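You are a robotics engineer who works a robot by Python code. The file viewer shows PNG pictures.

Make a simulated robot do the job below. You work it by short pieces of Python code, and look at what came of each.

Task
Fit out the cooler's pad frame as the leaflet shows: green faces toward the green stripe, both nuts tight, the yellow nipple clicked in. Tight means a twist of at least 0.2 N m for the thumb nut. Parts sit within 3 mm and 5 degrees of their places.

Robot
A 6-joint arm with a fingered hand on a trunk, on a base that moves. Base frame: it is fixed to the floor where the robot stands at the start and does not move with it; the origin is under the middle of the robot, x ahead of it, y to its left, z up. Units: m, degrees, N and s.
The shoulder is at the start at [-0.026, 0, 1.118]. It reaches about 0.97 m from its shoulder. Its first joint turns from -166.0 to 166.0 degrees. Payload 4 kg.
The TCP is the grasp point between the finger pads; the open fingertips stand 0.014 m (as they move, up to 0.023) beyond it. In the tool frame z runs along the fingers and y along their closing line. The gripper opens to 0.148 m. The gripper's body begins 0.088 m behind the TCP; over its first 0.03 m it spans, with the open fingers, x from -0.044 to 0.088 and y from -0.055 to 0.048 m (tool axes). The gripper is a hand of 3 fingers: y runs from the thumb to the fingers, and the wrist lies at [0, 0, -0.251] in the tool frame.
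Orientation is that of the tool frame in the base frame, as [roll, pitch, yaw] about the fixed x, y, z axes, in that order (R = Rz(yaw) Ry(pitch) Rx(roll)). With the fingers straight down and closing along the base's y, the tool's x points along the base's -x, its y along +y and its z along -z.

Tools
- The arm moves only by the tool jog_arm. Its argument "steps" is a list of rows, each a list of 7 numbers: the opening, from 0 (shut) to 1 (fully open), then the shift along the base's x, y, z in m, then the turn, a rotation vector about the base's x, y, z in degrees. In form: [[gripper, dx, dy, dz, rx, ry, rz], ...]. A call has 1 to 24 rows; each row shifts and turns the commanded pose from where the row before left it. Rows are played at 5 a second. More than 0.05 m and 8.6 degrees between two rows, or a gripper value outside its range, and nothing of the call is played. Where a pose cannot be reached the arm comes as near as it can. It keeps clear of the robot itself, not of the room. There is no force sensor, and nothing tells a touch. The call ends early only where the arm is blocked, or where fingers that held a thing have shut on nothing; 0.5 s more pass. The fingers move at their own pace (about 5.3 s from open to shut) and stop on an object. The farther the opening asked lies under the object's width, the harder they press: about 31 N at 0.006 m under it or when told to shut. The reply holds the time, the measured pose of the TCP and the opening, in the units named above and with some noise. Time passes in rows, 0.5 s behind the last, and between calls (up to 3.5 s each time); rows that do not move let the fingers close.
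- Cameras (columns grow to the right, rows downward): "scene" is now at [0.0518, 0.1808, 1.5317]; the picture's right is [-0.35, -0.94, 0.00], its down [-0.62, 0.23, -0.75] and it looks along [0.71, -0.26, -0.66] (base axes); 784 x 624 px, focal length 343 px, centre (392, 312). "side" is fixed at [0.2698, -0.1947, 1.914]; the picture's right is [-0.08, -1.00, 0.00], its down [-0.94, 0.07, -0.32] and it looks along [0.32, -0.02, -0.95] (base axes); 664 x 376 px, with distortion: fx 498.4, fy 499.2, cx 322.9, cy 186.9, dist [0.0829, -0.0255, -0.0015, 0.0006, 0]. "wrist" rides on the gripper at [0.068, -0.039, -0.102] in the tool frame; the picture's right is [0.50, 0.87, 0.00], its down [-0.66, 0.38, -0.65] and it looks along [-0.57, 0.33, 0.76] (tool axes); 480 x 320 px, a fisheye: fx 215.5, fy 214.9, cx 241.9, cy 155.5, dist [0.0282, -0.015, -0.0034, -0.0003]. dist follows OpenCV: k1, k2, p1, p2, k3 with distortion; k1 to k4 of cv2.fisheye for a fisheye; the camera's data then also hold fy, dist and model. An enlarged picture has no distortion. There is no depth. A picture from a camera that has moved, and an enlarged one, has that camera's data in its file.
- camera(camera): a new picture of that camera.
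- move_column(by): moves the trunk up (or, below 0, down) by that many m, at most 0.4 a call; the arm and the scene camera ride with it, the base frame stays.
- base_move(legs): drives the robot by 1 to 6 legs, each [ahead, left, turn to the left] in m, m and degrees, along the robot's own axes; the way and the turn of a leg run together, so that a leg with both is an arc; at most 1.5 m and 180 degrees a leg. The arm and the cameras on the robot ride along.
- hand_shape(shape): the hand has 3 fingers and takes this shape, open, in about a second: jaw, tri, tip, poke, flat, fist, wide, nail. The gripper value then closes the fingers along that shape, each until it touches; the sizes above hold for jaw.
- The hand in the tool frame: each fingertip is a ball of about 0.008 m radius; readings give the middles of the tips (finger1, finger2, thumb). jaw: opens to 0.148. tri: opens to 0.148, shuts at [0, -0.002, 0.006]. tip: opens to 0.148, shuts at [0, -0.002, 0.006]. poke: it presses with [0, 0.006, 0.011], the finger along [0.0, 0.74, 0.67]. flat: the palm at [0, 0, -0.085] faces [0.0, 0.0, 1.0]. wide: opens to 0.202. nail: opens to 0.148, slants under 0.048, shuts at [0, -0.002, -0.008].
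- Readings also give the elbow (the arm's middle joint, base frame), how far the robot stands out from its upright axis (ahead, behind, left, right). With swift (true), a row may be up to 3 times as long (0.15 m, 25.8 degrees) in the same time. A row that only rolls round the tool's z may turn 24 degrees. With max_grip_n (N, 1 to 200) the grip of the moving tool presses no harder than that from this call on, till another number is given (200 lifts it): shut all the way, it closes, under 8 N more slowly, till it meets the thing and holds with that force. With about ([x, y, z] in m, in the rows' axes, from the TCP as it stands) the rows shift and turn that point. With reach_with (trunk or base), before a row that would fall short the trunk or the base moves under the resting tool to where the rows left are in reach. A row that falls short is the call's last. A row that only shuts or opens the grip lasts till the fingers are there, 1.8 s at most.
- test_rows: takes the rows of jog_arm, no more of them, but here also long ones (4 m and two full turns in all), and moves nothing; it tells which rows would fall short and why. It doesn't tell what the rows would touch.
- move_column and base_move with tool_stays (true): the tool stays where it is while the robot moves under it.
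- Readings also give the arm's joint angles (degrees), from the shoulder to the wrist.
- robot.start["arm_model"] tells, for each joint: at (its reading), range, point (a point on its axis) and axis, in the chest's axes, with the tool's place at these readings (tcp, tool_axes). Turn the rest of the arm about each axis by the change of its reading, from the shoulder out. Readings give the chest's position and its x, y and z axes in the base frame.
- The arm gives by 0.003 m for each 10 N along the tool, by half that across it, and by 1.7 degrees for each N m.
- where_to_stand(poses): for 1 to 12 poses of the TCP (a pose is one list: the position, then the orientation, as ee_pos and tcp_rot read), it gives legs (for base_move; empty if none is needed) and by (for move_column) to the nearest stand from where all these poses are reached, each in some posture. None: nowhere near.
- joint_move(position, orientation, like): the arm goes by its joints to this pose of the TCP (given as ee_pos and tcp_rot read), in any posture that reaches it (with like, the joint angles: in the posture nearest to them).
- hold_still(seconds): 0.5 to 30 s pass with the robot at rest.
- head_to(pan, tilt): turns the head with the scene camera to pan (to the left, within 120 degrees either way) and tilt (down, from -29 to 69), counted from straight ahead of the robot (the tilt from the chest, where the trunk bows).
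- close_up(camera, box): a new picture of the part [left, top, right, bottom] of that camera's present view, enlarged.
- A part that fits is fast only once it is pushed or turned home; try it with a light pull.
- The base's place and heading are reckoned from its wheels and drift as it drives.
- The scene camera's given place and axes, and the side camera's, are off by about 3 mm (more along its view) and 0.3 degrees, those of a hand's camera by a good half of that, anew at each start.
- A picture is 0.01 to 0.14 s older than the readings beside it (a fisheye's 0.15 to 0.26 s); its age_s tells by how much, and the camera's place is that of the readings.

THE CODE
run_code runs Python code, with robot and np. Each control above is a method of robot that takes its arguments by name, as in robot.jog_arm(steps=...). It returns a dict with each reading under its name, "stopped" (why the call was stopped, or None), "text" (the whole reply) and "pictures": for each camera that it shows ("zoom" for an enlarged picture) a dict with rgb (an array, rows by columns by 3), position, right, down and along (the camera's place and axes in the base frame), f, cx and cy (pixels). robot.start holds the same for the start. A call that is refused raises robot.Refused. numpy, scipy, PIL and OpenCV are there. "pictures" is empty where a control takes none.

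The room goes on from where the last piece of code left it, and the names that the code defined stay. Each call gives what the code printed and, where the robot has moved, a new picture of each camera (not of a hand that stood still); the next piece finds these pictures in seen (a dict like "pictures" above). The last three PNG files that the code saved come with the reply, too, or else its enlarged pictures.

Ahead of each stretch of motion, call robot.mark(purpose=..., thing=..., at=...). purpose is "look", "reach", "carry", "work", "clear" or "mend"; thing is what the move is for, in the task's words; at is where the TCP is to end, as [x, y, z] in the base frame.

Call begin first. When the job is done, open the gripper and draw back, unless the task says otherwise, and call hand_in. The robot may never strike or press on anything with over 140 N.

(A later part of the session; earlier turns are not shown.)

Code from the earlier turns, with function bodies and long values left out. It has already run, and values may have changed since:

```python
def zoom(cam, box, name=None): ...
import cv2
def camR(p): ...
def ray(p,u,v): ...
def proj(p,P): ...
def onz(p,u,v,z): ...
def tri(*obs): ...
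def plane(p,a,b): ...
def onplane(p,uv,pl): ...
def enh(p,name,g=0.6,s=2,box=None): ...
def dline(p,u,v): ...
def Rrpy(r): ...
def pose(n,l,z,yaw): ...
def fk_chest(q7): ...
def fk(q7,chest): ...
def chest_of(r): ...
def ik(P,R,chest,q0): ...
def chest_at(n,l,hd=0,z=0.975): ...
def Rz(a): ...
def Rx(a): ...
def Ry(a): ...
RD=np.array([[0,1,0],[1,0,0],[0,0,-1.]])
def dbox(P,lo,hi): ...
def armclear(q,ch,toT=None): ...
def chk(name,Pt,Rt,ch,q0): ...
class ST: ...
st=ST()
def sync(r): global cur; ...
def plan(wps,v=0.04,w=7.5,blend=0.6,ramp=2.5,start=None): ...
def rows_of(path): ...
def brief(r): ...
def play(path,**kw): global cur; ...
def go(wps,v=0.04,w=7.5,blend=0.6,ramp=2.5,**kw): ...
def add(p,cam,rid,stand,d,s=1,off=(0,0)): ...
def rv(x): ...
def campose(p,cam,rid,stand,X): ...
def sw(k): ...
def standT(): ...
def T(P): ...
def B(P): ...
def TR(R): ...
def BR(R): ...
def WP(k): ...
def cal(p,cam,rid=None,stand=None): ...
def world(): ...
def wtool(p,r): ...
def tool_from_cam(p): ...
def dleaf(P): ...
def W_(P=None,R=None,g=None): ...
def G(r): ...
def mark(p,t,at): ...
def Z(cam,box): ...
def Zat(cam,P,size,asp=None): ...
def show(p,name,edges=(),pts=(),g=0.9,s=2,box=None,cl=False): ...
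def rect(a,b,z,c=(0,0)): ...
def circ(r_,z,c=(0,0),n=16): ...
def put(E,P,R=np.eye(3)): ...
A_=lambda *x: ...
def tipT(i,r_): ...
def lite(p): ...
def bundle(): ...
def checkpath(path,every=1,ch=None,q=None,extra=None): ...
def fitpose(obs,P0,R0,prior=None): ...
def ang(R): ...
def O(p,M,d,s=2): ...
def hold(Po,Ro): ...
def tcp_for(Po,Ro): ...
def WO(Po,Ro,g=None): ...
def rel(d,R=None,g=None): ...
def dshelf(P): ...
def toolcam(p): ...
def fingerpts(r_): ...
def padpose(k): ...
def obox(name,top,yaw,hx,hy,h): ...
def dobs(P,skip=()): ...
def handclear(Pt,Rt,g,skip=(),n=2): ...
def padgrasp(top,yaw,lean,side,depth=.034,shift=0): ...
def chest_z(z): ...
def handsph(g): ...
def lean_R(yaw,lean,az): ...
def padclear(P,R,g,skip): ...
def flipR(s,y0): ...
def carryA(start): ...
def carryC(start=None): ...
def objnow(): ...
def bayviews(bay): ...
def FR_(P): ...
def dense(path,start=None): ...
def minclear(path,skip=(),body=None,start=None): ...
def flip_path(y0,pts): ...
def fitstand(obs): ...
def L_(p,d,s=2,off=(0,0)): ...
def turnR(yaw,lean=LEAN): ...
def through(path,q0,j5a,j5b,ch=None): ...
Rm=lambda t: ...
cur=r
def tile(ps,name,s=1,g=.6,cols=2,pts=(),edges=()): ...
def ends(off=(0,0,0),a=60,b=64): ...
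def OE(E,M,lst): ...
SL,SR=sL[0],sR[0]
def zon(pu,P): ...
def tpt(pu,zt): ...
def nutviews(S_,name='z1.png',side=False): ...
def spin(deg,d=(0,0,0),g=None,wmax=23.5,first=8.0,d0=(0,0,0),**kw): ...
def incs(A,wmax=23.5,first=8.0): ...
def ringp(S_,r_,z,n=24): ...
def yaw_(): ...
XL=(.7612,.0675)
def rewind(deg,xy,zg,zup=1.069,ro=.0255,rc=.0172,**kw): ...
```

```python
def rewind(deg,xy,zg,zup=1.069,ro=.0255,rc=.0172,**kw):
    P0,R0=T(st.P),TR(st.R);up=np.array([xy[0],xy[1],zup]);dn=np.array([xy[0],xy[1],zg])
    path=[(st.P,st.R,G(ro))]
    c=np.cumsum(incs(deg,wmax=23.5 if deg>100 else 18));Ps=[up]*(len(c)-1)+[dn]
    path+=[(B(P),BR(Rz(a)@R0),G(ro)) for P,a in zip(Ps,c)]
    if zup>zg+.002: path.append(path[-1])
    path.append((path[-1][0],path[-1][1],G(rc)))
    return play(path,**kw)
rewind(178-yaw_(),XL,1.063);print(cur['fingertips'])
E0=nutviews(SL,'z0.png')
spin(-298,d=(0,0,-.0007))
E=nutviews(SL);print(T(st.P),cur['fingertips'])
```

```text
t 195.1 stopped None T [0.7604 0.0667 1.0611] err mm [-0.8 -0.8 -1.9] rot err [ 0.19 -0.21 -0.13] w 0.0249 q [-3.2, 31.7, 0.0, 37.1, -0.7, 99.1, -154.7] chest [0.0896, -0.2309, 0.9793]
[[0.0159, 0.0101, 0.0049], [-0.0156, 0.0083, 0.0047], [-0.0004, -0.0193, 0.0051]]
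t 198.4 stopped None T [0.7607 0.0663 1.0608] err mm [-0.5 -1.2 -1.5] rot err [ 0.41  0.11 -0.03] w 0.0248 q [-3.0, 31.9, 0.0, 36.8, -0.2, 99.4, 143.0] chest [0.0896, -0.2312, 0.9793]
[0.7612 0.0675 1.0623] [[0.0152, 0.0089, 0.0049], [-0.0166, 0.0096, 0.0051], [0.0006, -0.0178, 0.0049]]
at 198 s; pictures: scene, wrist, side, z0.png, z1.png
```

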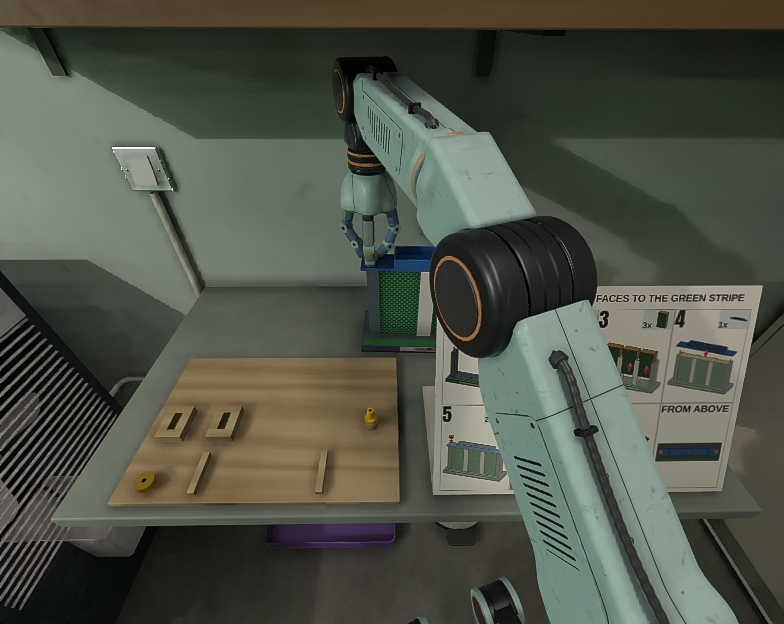

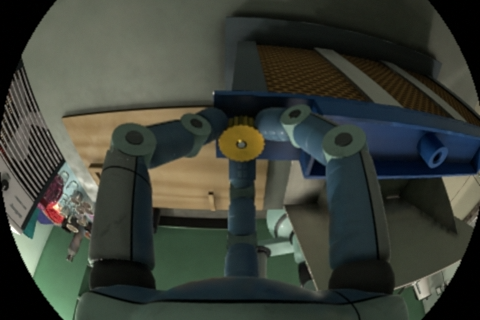

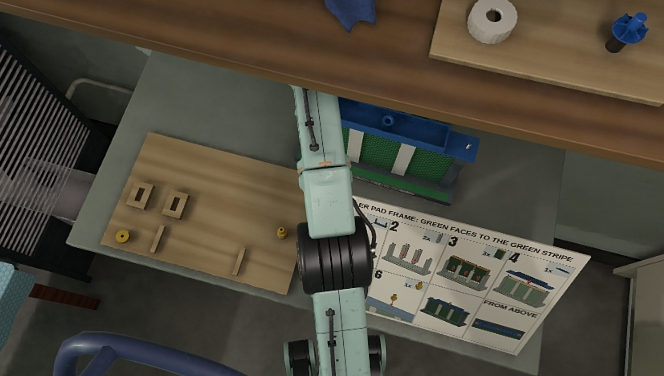

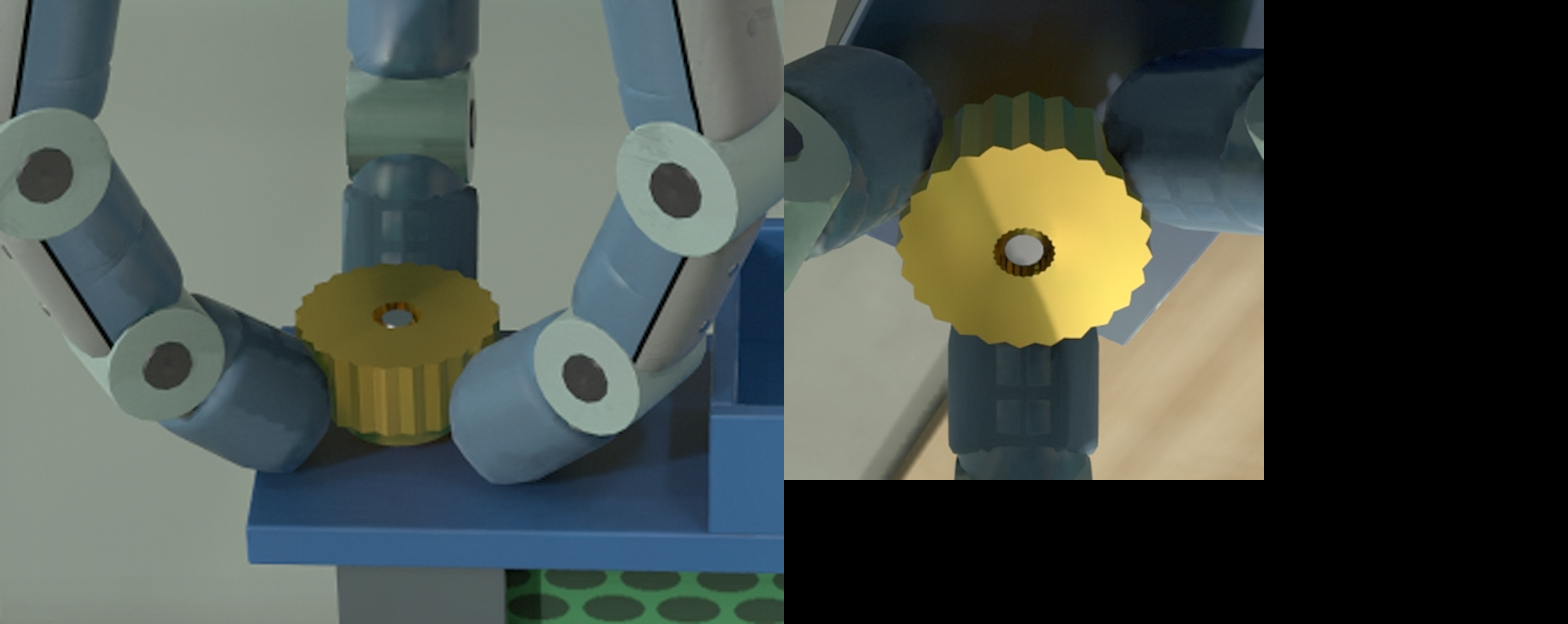

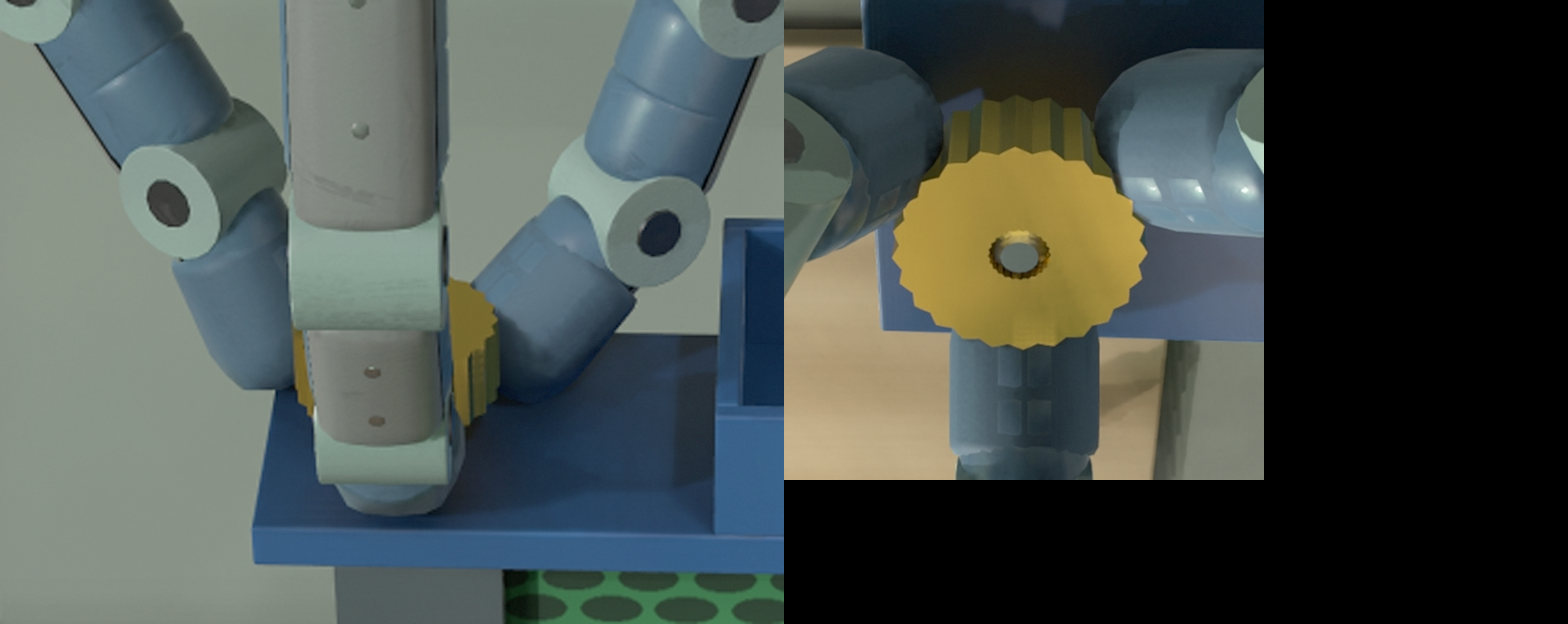

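```python
print('nut top',zon(E0(396,315.5),SL))
rewind(298,XL,1.0638,zup=1.0695);print(cur['fingertips'])
E0=nutviews(SL,'z0.png')
c=Zat('scene',np.array([SL[0],SL[1],1.05]),57);show(c,'z1.png',pts=ringp(SL,.008,1.0454),g=.5,s=4,box=(230,150,570,420))
```

```text
nut top 1.0617791193447852
t 203.6 stopped None T [0.76   0.0667 1.0615] err mm [-1.2 -0.8 -2.3] rot err [-0.01 -0.2  -0.03] w 0.024 q [-3.2, 31.7, 0.0, 37.1, -0.8, 99.2, -154.7] chest [0.0897, -0.2309, 0.9793]
[[0.0161, 0.0097, 0.0055], [-0.0163, 0.0087, 0.0051], [-0.0005, -0.0183, 0.0053]]
at 204 s; pictures: scene, wrist, side, z0.png, z1.png
```

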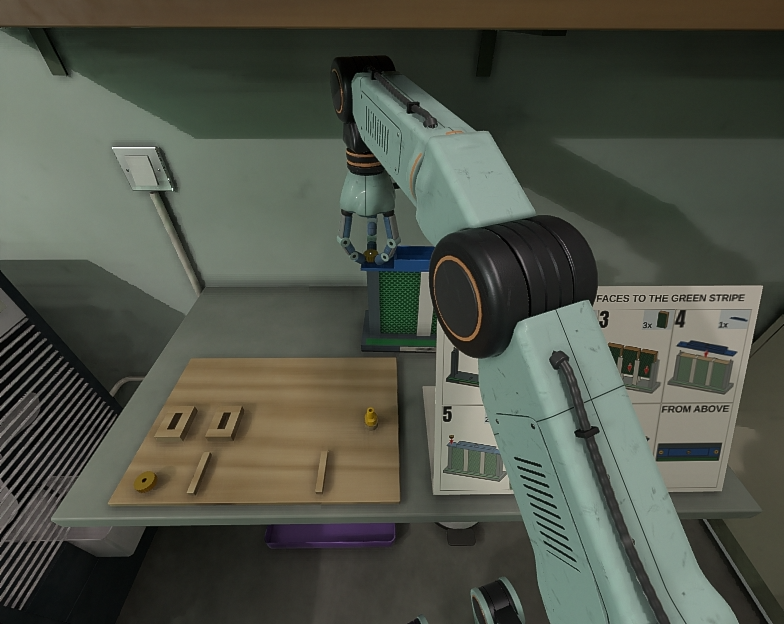

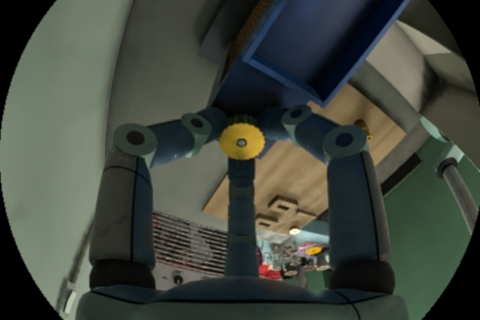

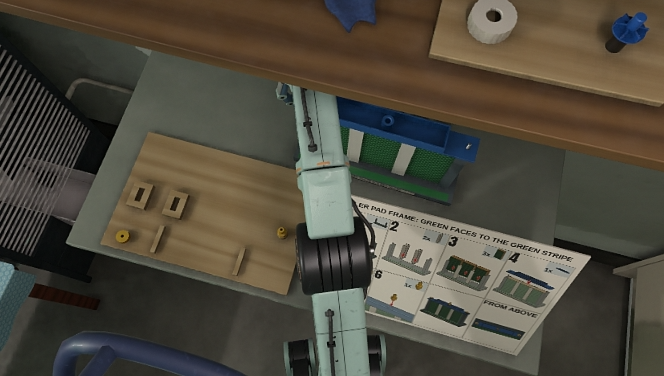

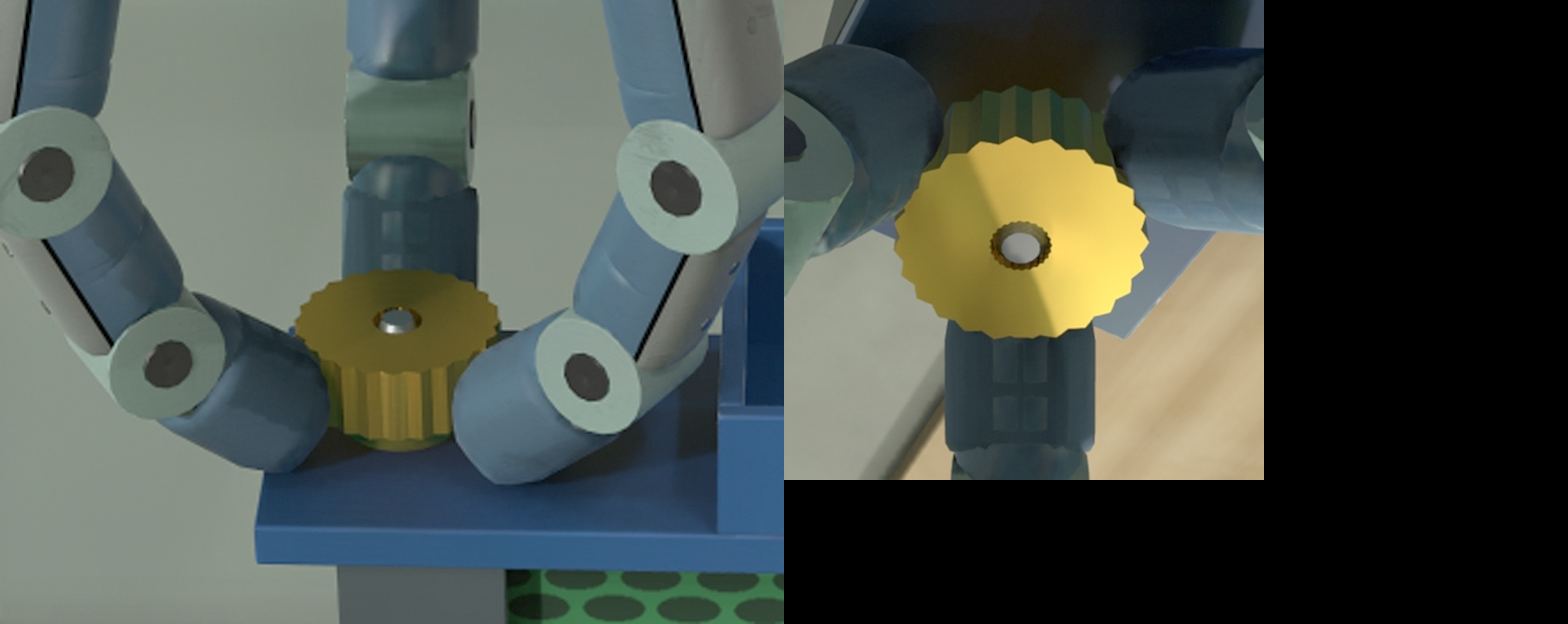

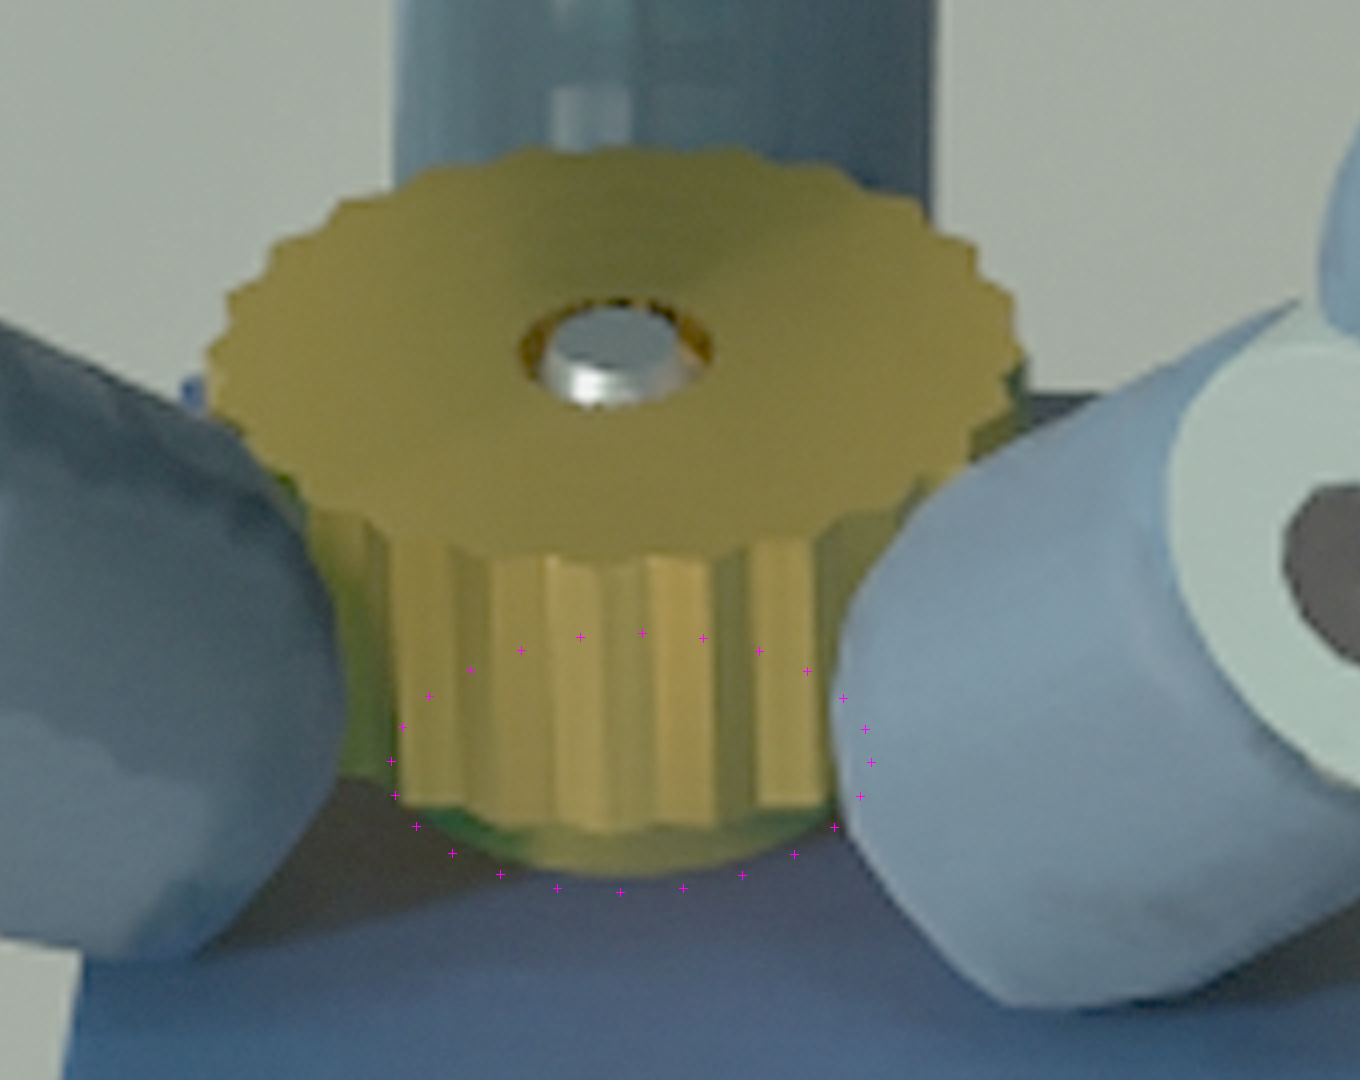

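```python
spin(-298,wmax=20)
E=nutviews(SL);print(T(st.P),cur['fingertips'])
```

```text
t 207.4 stopped None T [0.7614 0.0666 1.0607] err mm [ 0.2 -0.9 -3.1] rot err [ 0.36  0.02 -0.13] w 0.0247 q [-3.0, 32.0, 0.0, 36.6, -0.3, 99.5, 143.2] chest [0.0897, -0.2312, 0.9792]
[0.7612 0.0675 1.0638] [[0.0159, 0.0063, 0.0042], [-0.0138, 0.0119, 0.0049], [0.0002, -0.0179, 0.0056]]
at 207 s; pictures: scene, wrist, side, z1.png
```

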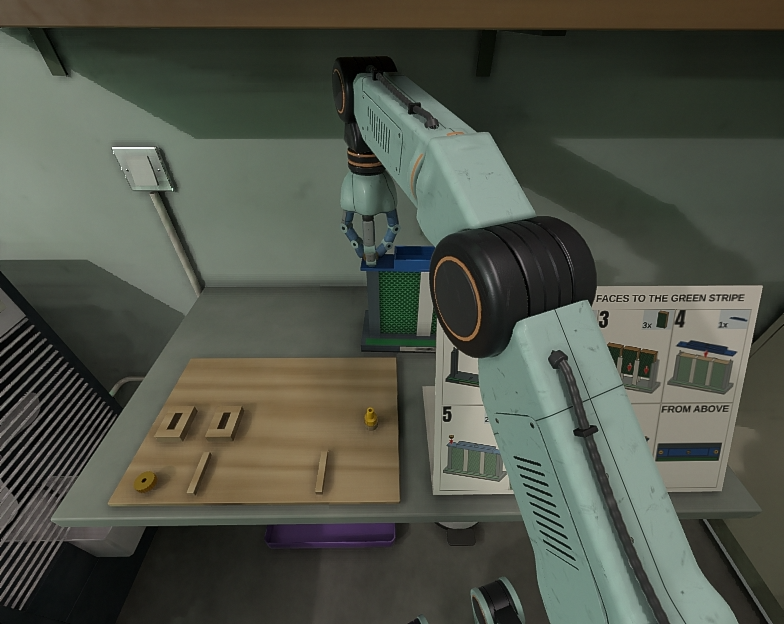

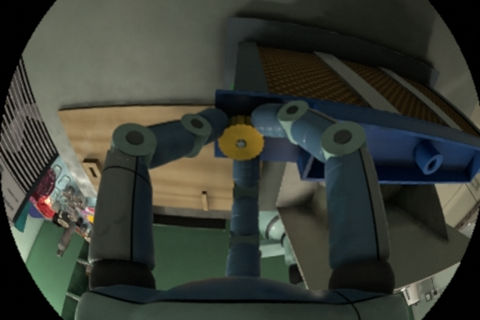

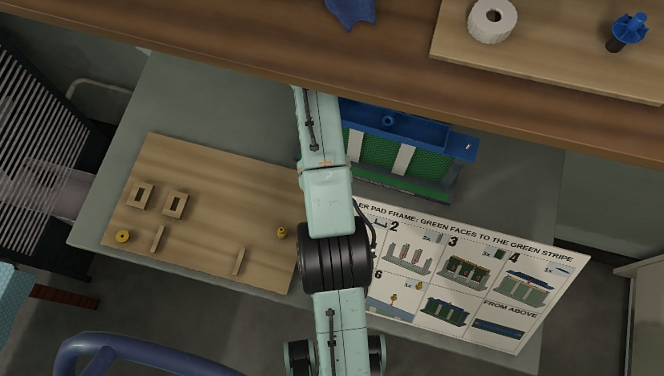

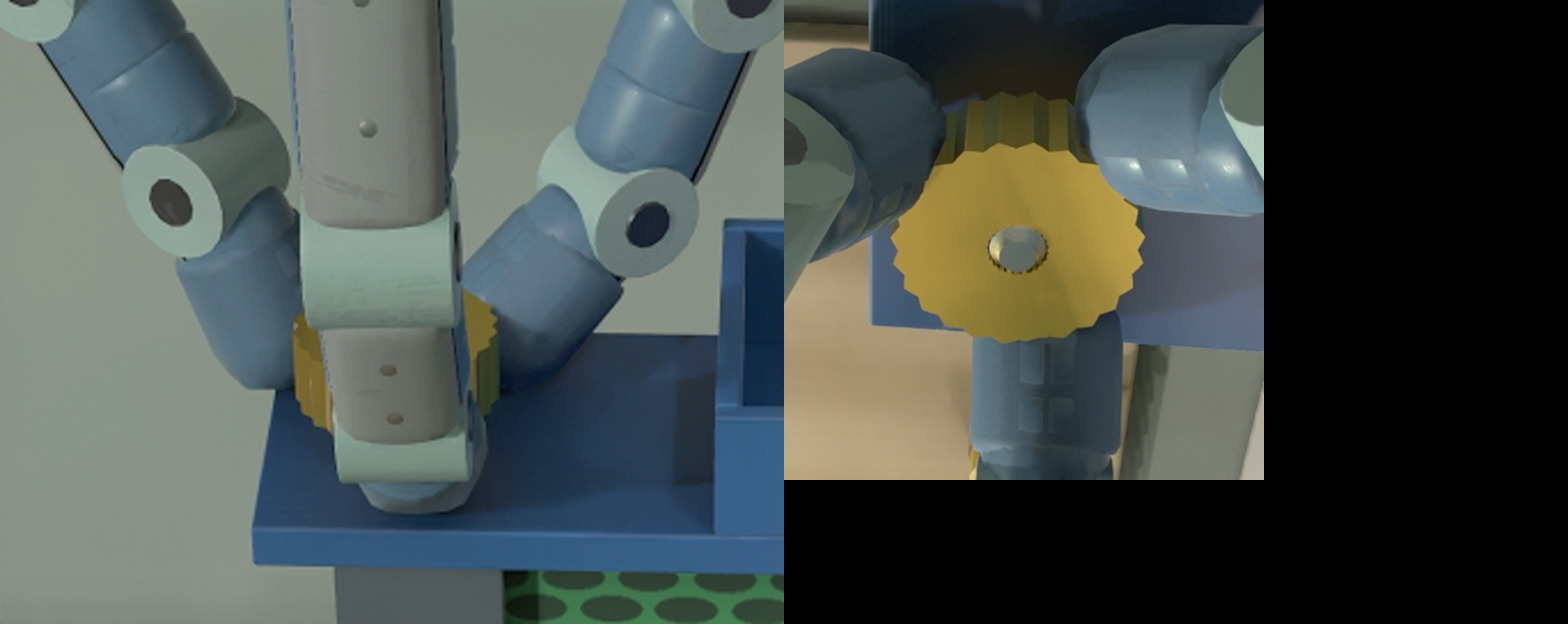

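```python
FARB=[[15,190,95,270],[150,215,230,295],[385,190,465,270]]
def farpics(): return [toolcam(Z('wrist',b)) for b in FARB]
def wrot(A,Bb,verbose=True):
    da=[];db=[]
    for a,b in zip(A,Bb):
        ga,gb=[cv2.GaussianBlur(cv2.cvtColor(p['rgb'],cv2.COLOR_RGB2GRAY),(0,0),1.2) for p in(a,b)]
        p0=cv2.goodFeaturesToTrack(ga,120,.02,10)
        if p0 is None: continue
        p1,s_,e=cv2.calcOpticalFlowPyrLK(ga,gb,p0,None,winSize=(31,31),maxLevel=3)
        ra=np.array([ray(a,*p[0])[1] for p,k in zip(p0,s_) if k]);rb=np.array([ray(b,*p[0])[1] for p,k in zip(p1,s_) if k])
        dz=-np.degrees(np.arctan2(ra[:,0]*rb[:,1]-ra[:,1]*rb[:,0],(ra[:,:2]*rb[:,:2]).sum(1)))
        print(len(dz),'hand turned clockwise by',np.percentile(dz,[20,50,80]).round(3))
def phase(p):
    """knurl phase (deg, modulo 15) of the nut's top face in the tool frame; + is clockwise from above"""
    im=p['rgb'].astype(float);m=((im[...,0]-im[...,2])>35).astype(np.uint8);return m
cur=robot.hold_still(seconds=.5);brief(cur);print(cur['fingertips'])
FA_=farpics();nA=Z('wrist',[200,100,285,185])
play([(st.P,st.R,G(.0255))]);print(cur['fingertips'])
FB_=farpics();nB=Z('wrist',[200,100,285,185])
wrot(FA_,FB_)
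tile(FB_+[nA,nB],'z1.png',cols=3,g=.7)
```

```text
t 207.9 stopped None T [0.7615 0.0664 1.0607] err mm [ 0.3 -1.1 -3.1] rot err [ 0.27  0.07 -0.13] w 0.0247 q [-2.9, 32.0, 0.0, 36.5, -0.3, 99.5, 143.1] chest [0.0896, -0.2312, 0.9793]
[[0.0161, 0.0065, 0.0053], [-0.0145, 0.0112, 0.0047], [0.0002, -0.0179, 0.0056]]
t 209.2 stopped None T [0.7625 0.0678 1.062 ] err mm [ 1.3  0.3 -1.8] rot err [0.36 0.02 0.07] w 0.035 q [-3.0, 32.1, 0.0, 36.2, -0.3, 99.7, 143.1] chest [0.0896, -0.2309, 0.9793]
[[0.0224, 0.012, 0.0049], [-0.0213, 0.0138, 0.0058], [0.0001, -0.0251, 0.0056]]
103 hand turned clockwise by [-0.071 -0.033 -0.017]
43 hand turned clockwise by [-0.491 -0.261 -0.002]
82 hand turned clockwise by [-0.097 -0.077  0.093]
at 209 s; pictures: scene, wrist, side, z1.png
```

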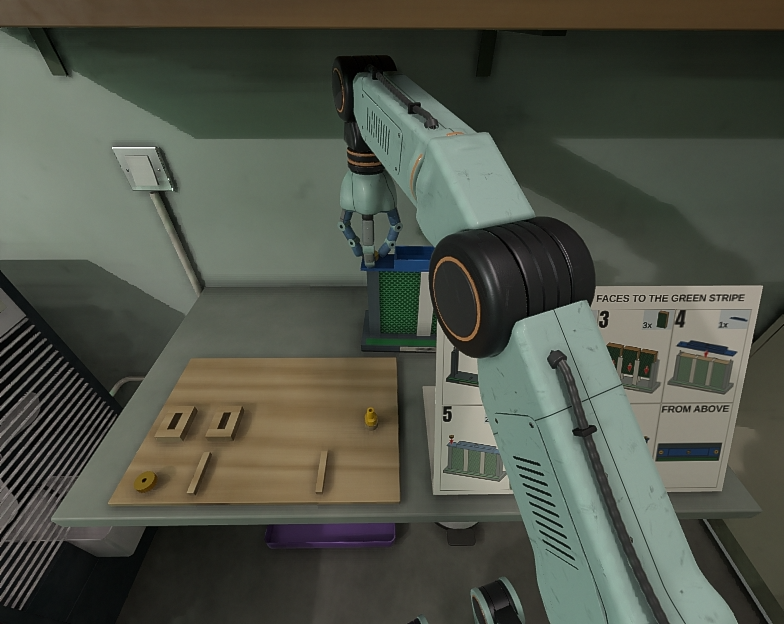

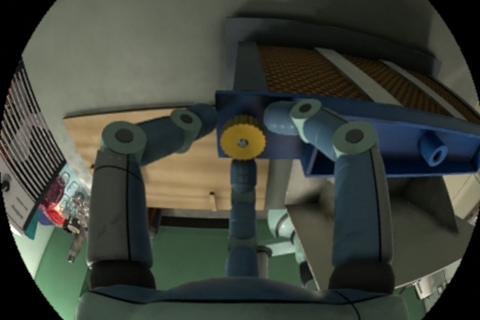

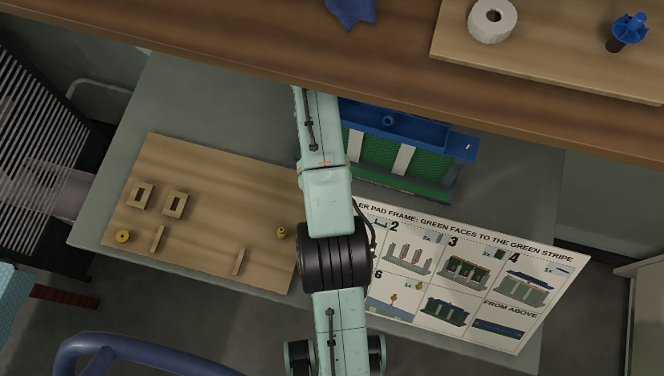

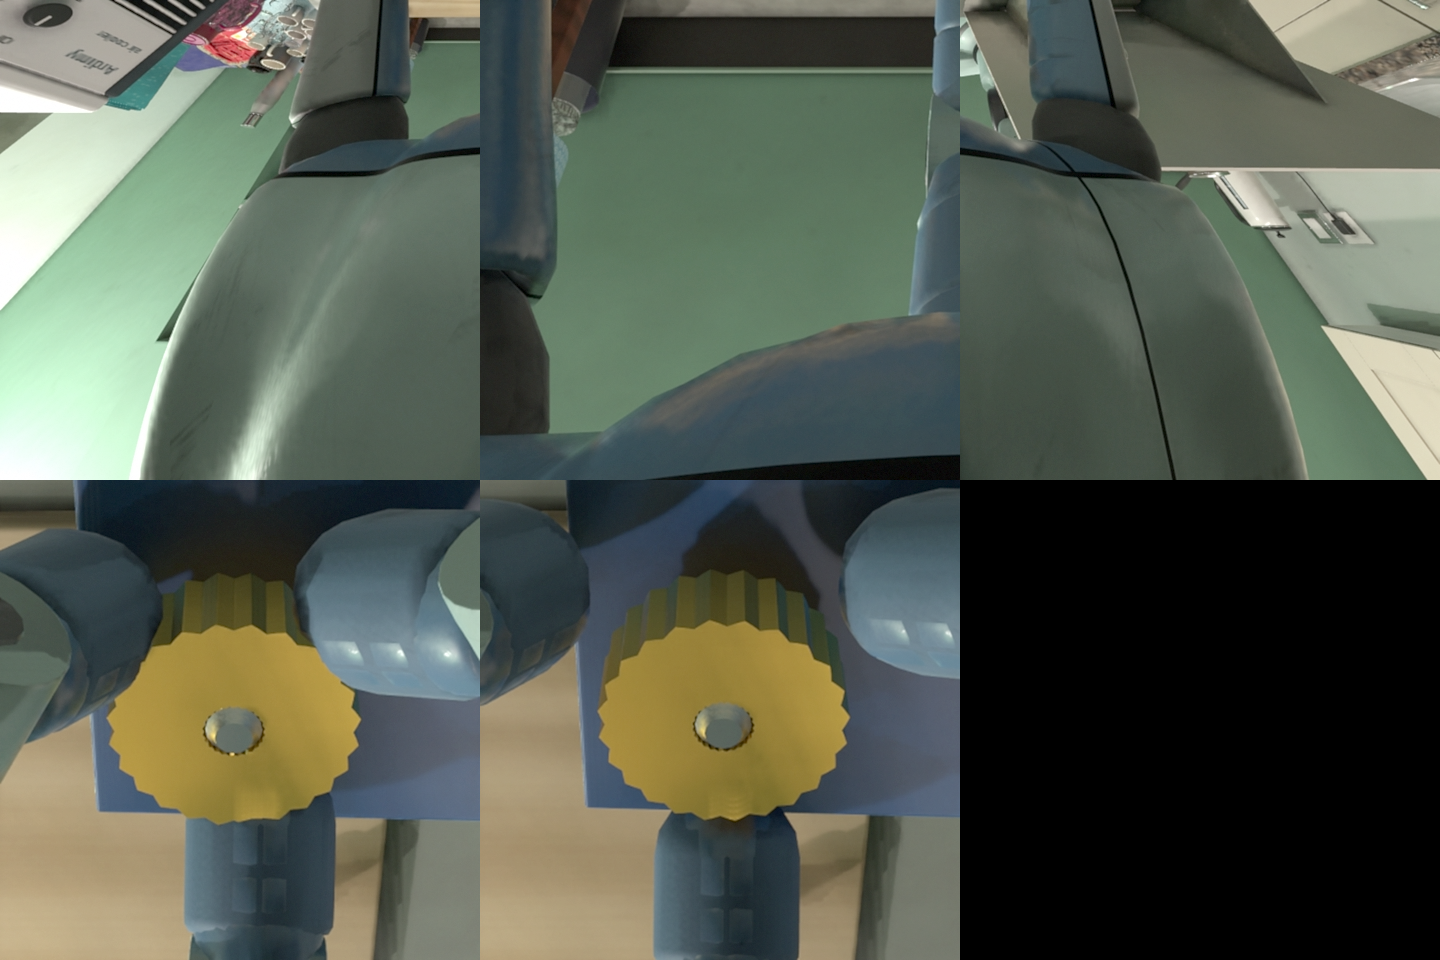

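```python
ch=chest_of(cur)
for c_,q_ in[(1.079,(-3.2,34.3,0,29.0,-.6,104.5,-159.8)),(1.0698,(-3.1,32.8,0,33.4,-.6,101.6,-159.9)),(1.0668,(-3.1,32.3,0,35.1,-.6,100.4,-159.8)),(1.0635,(-3.1,32.0,0,36.1,-.6,99.9,-165.1)),(1.0642,(-3.2,32.0,0,36.0,-.8,100,-166.7)),(1.0604,(-3.1,31.4,0,37.7,-.5,98.7,148)),(1.063,(-3.2,31.7,0,37.1,-.7,99.1,-154.7)),(1.0638,(-3.2,31.7,0,37.1,-.8,99.2,-154.7)),(1.0638,cur['joint angles'])]:
    print(c_,T(fk(np.array(q_,float),ch)[0]))
print(tool_from_cam(nB)[0])
for zt in(0,.001,.002,.003): print(zt,tpt((nB,243.5,246.5),zt),np.linalg.norm(tpt((nB,117.5,230),zt)-tpt((nB,370.5,237),zt)))
```

```text
1.079 [0.7625 0.0671 1.0793]
1.0698 [0.7627 0.0661 1.0704]
1.0668 [0.7627 0.0662 1.066 ]
1.0635 [0.7619 0.0658 1.0634]
1.0642 [0.7617 0.0659 1.064 ]
1.0604 [0.7617 0.0662 1.0606]
1.063 [0.7619 0.0665 1.0608]
1.0638 [0.7617 0.066  1.0608]
1.0638 [0.7625 0.0664 1.0617]
[0.7612 0.0692 1.0616]
0 [0.0001 0.0012 0.    ] 0.026761263077204205
0.001 [-0.0006  0.0016  0.001 ] 0.027029278611429963
0.002 [-0.0012  0.002   0.002 ] 0.02729729414565572
0.003 [-0.0019  0.0023  0.003 ] 0.027565309679881477
at 209 s; pictures: none, as the robot has not moved
```

```python
st.P=st.P+[0,0,-.002]
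rewind(58,(.7606,.0673),1.0602,zup=1.0615,rc=.014,max_grip_n=25);print(cur['fingertips'])
E0=nutviews(SL,'z0.png')
c=Zat('scene',np.array([SL[0],SL[1],1.05]),57);show(c,'z2.png',pts=ringp(SL,.008,1.0454),g=.5,s=3,box=(230,150,570,420));cA=c
spin(-64,wmax=8,first=4)
E=nutviews(SL);print(T(st.P),cur['fingertips'])
```

```text
t 211.8 stopped None T [0.761  0.0669 1.0601] err mm [ 0.4 -0.4 -0.1] rot err [ 0.35  0.19 -0.13] w 0.0271 q [-3.1, 31.8, 0.0, 37.1, -0.4, 99.3, 85.1] chest [0.0895, -0.2309, 0.9792]
[[0.0146, 0.0103, 0.0034], [-0.0156, 0.0078, 0.0039], [-0.0005, -0.0176, 0.0039]]
t 214.1 stopped None T [0.762  0.0661 1.0596] err mm [ 1.4 -1.2 -0.6] rot err [ 0.6  -0.19  0.67] w 0.0255 q [-2.9, 31.1, 0.0, 38.4, -0.2, 98.2, 148.4] chest [0.0899, -0.2311, 0.9793]
[0.7606 0.0673 1.0602] [[0.0151, 0.0034, 0.0044], [-0.0122, 0.0133, 0.004], [-0.0005, -0.0176, 0.0039]]
at 214 s; pictures: scene, wrist, side, z0.png, z2.png, z1.png
```

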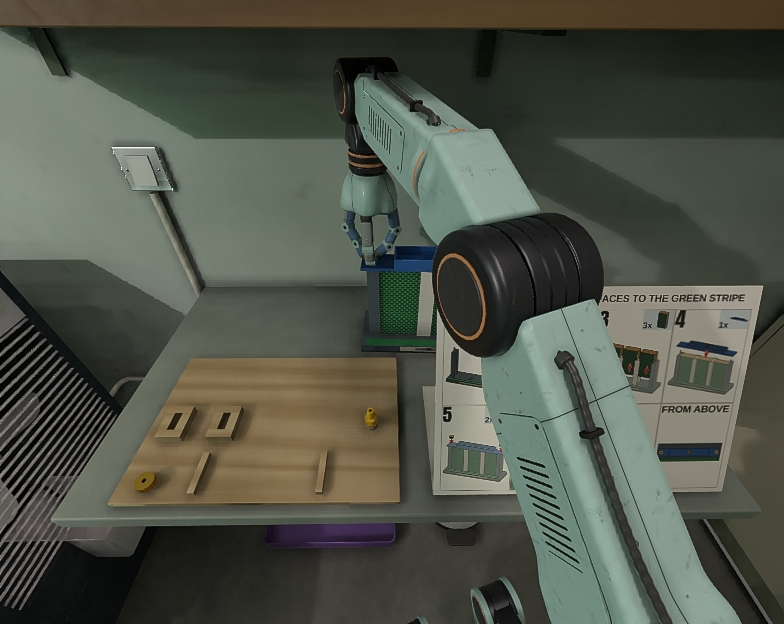

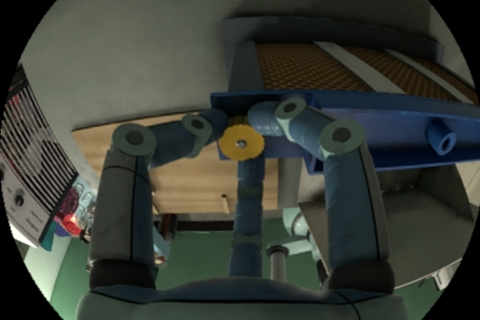

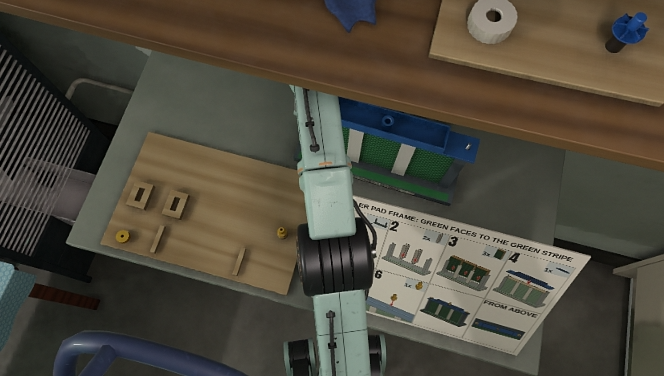

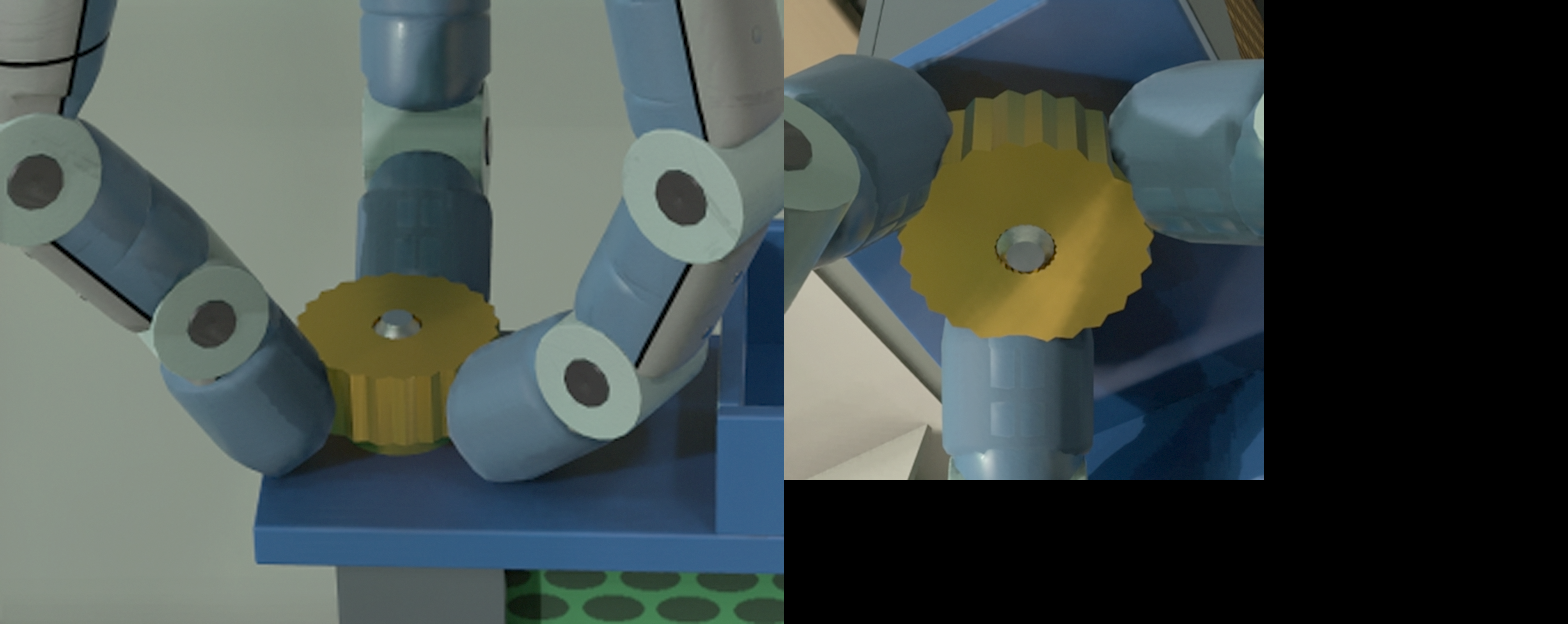

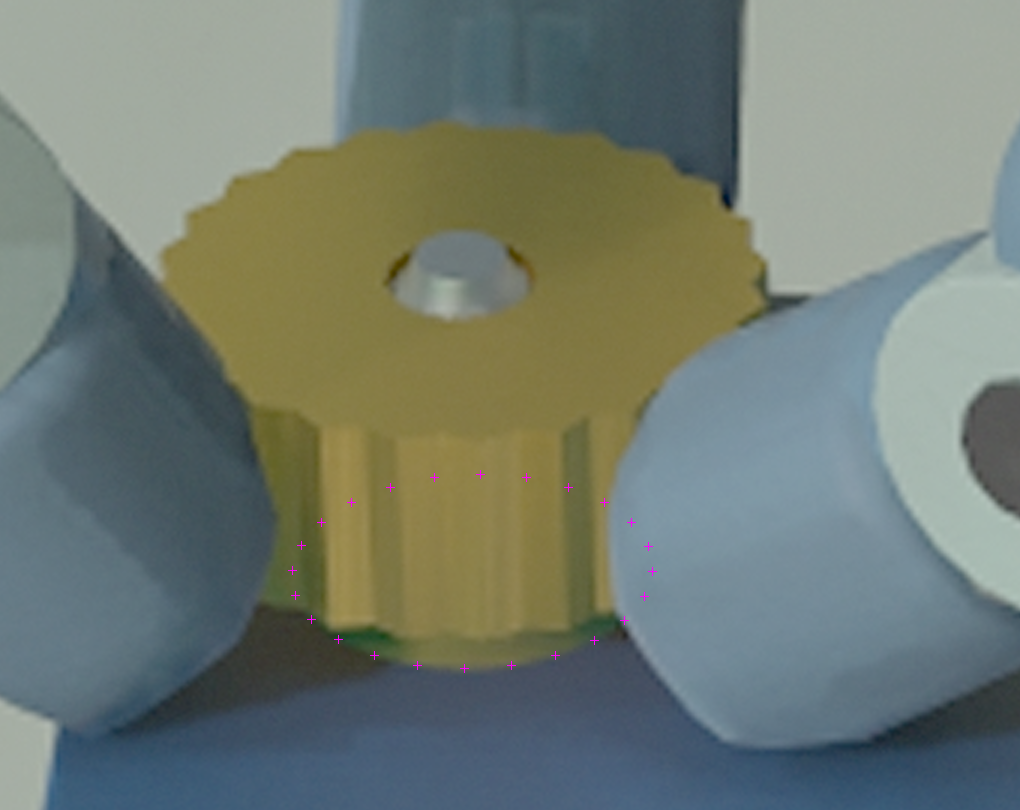

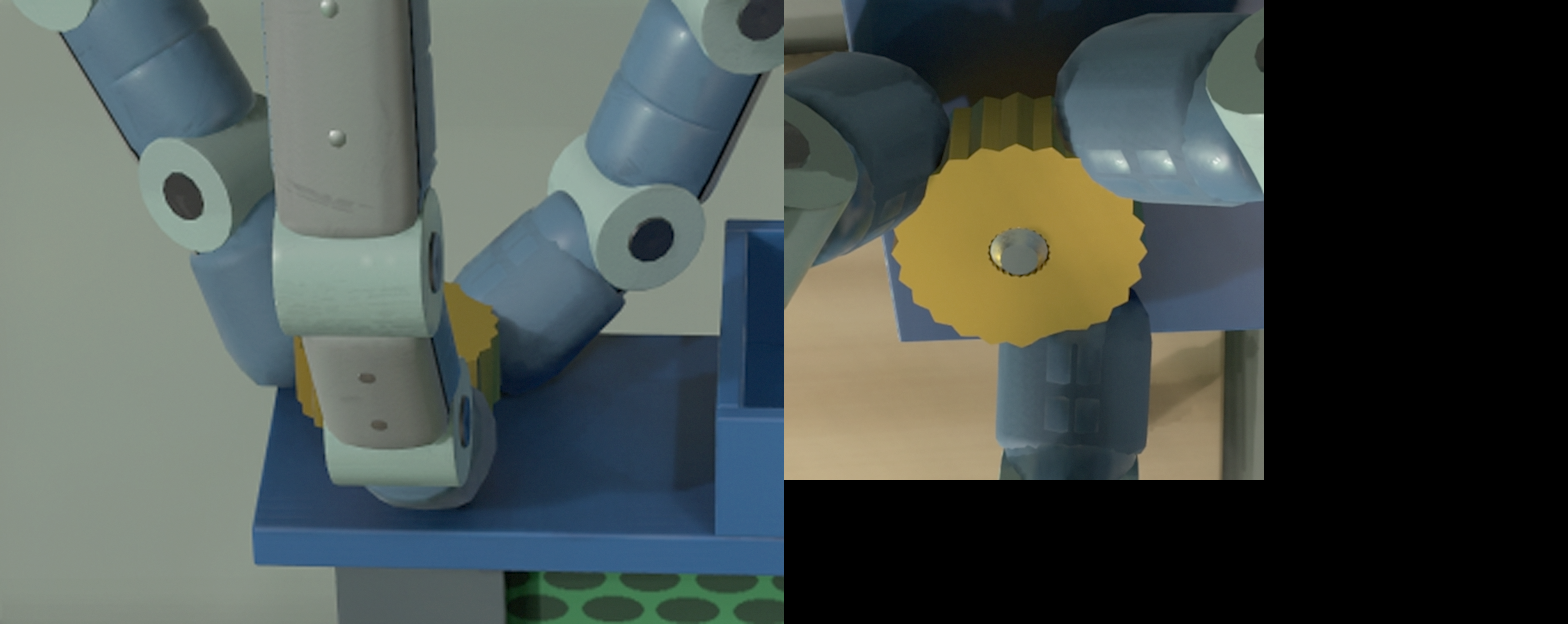

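```python
cur=robot.hold_still(seconds=.5);brief(cur);print(cur['fingertips'])
FA_=farpics();nA2=Z('wrist',[200,100,285,185])
play([(st.P,st.R,G(.0245))]);print(cur['fingertips'])
FB_=farpics();nB2=Z('wrist',[200,100,285,185])
wrot(FA_,FB_)
tile([nB,nA2,nB2],'z1.png',cols=3,g=.7)
```

```text
t 214.6 stopped None T [0.761  0.0647 1.0606] err mm [ 0.4 -2.6  0.4] rot err [ 0.55 -0.27  0.67] w 0.0255 q [-2.9, 31.0, 0.0, 38.5, -0.2, 98.2, 148.3] chest [0.0898, -0.2313, 0.9793]
[[0.015, 0.0079, 0.0034], [-0.0136, 0.0122, 0.0039], [-0.0004, -0.0181, 0.0054]]
t 215.4 stopped None T [0.7604 0.0669 1.0616] err mm [-0.2 -0.4  1.4] rot err [ 0.54 -0.27  0.17] w 0.0315 q [-3.0, 31.2, 0.0, 38.0, -0.2, 98.5, 148.9] chest [0.0897, -0.2309, 0.9792]
[[0.0185, 0.0082, 0.0049], [-0.0158, 0.0142, 0.0038], [0.0, -0.0225, 0.0054]]
102 hand turned clockwise by [0.061 0.273 0.339]
84 hand turned clockwise by [0.058 0.3   0.323]
72 hand turned clockwise by [0.303 0.363 0.471]
at 215 s; pictures: scene, wrist, side, z1.png
```

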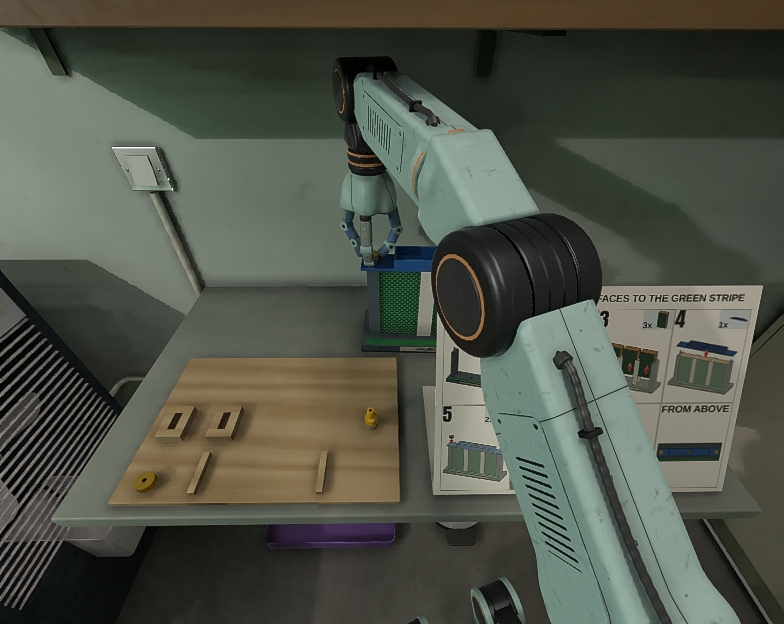

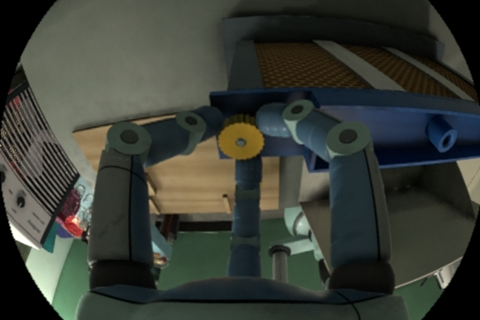

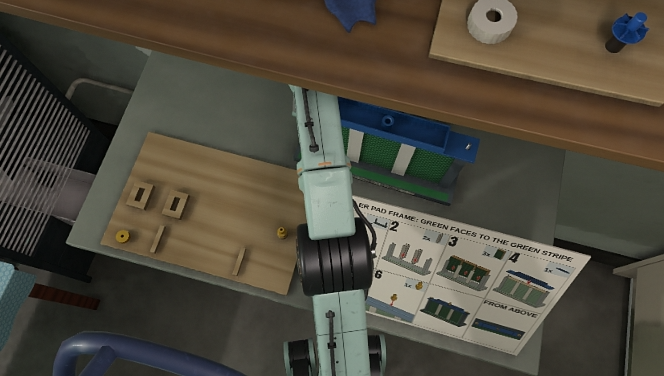

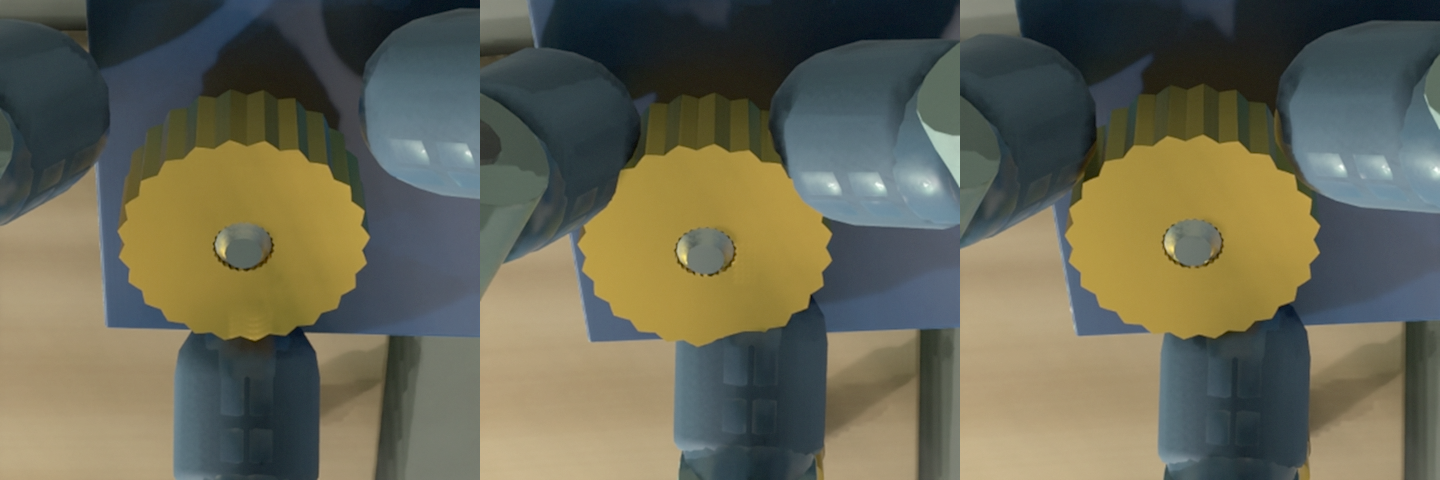

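```python
rewind(64,(.7606,.0673),1.0600,zup=1.0615,ro=.026,rc=.014,max_grip_n=25);print(cur['fingertips'])
n0=Z('wrist',[200,100,285,185])
spin(-64,wmax=8,first=4);print(cur['fingertips'])
n1=Z('wrist',[200,100,285,185])
cur=robot.hold_still(seconds=.5);brief(cur);print(cur['fingertips'])
FA_=farpics();n2=Z('wrist',[200,100,285,185])
tile([n0,n1,n2],'z1.png',cols=3,g=.7)
```

```text
t 218.3 stopped None T [0.7615 0.0668 1.06  ] err mm [ 0.9 -0.5  0. ] rot err [0.35 0.19 0.07] w 0.0264 q [-3.0, 31.9, 0.0, 36.9, -0.2, 99.3, 85.0] chest [0.0894, -0.2309, 0.9792]
[[0.0147, 0.01, 0.0043], [-0.0154, 0.0086, 0.0046], [-0.0003, -0.0179, 0.0038]]
t 220.6 stopped None T [0.7628 0.0686 1.0578] err mm [ 2.2  1.3 -2.2] rot err [ 0.33 -0.23  0.77] w 0.0205 q [-3.1, 31.6, 0.0, 37.5, -0.3, 98.5, 148.5] chest [0.09, -0.231, 0.9801]
[[0.0009, 0.0091, -0.0025], [-0.0116, -0.0149, -0.0053], [-0.0001, -0.0023, -0.0035]]
t 221.8 stopped None T [0.7621 0.071  1.0622] err mm [1.5 3.7 2.2] rot err [ 0.62 -0.33 -0.53] w 0.0125 q [-3.2, 31.7, 0.0, 36.8, -0.4, 99.0, 149.7] chest [0.0895, -0.2291, 0.98]
[[0.0121, 0.0067, 0.006], [-0.0115, -0.0049, 0.0017], [0.0003, -0.0129, 0.0049]]
at 222 s; pictures: scene, wrist, side, z1.png
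```

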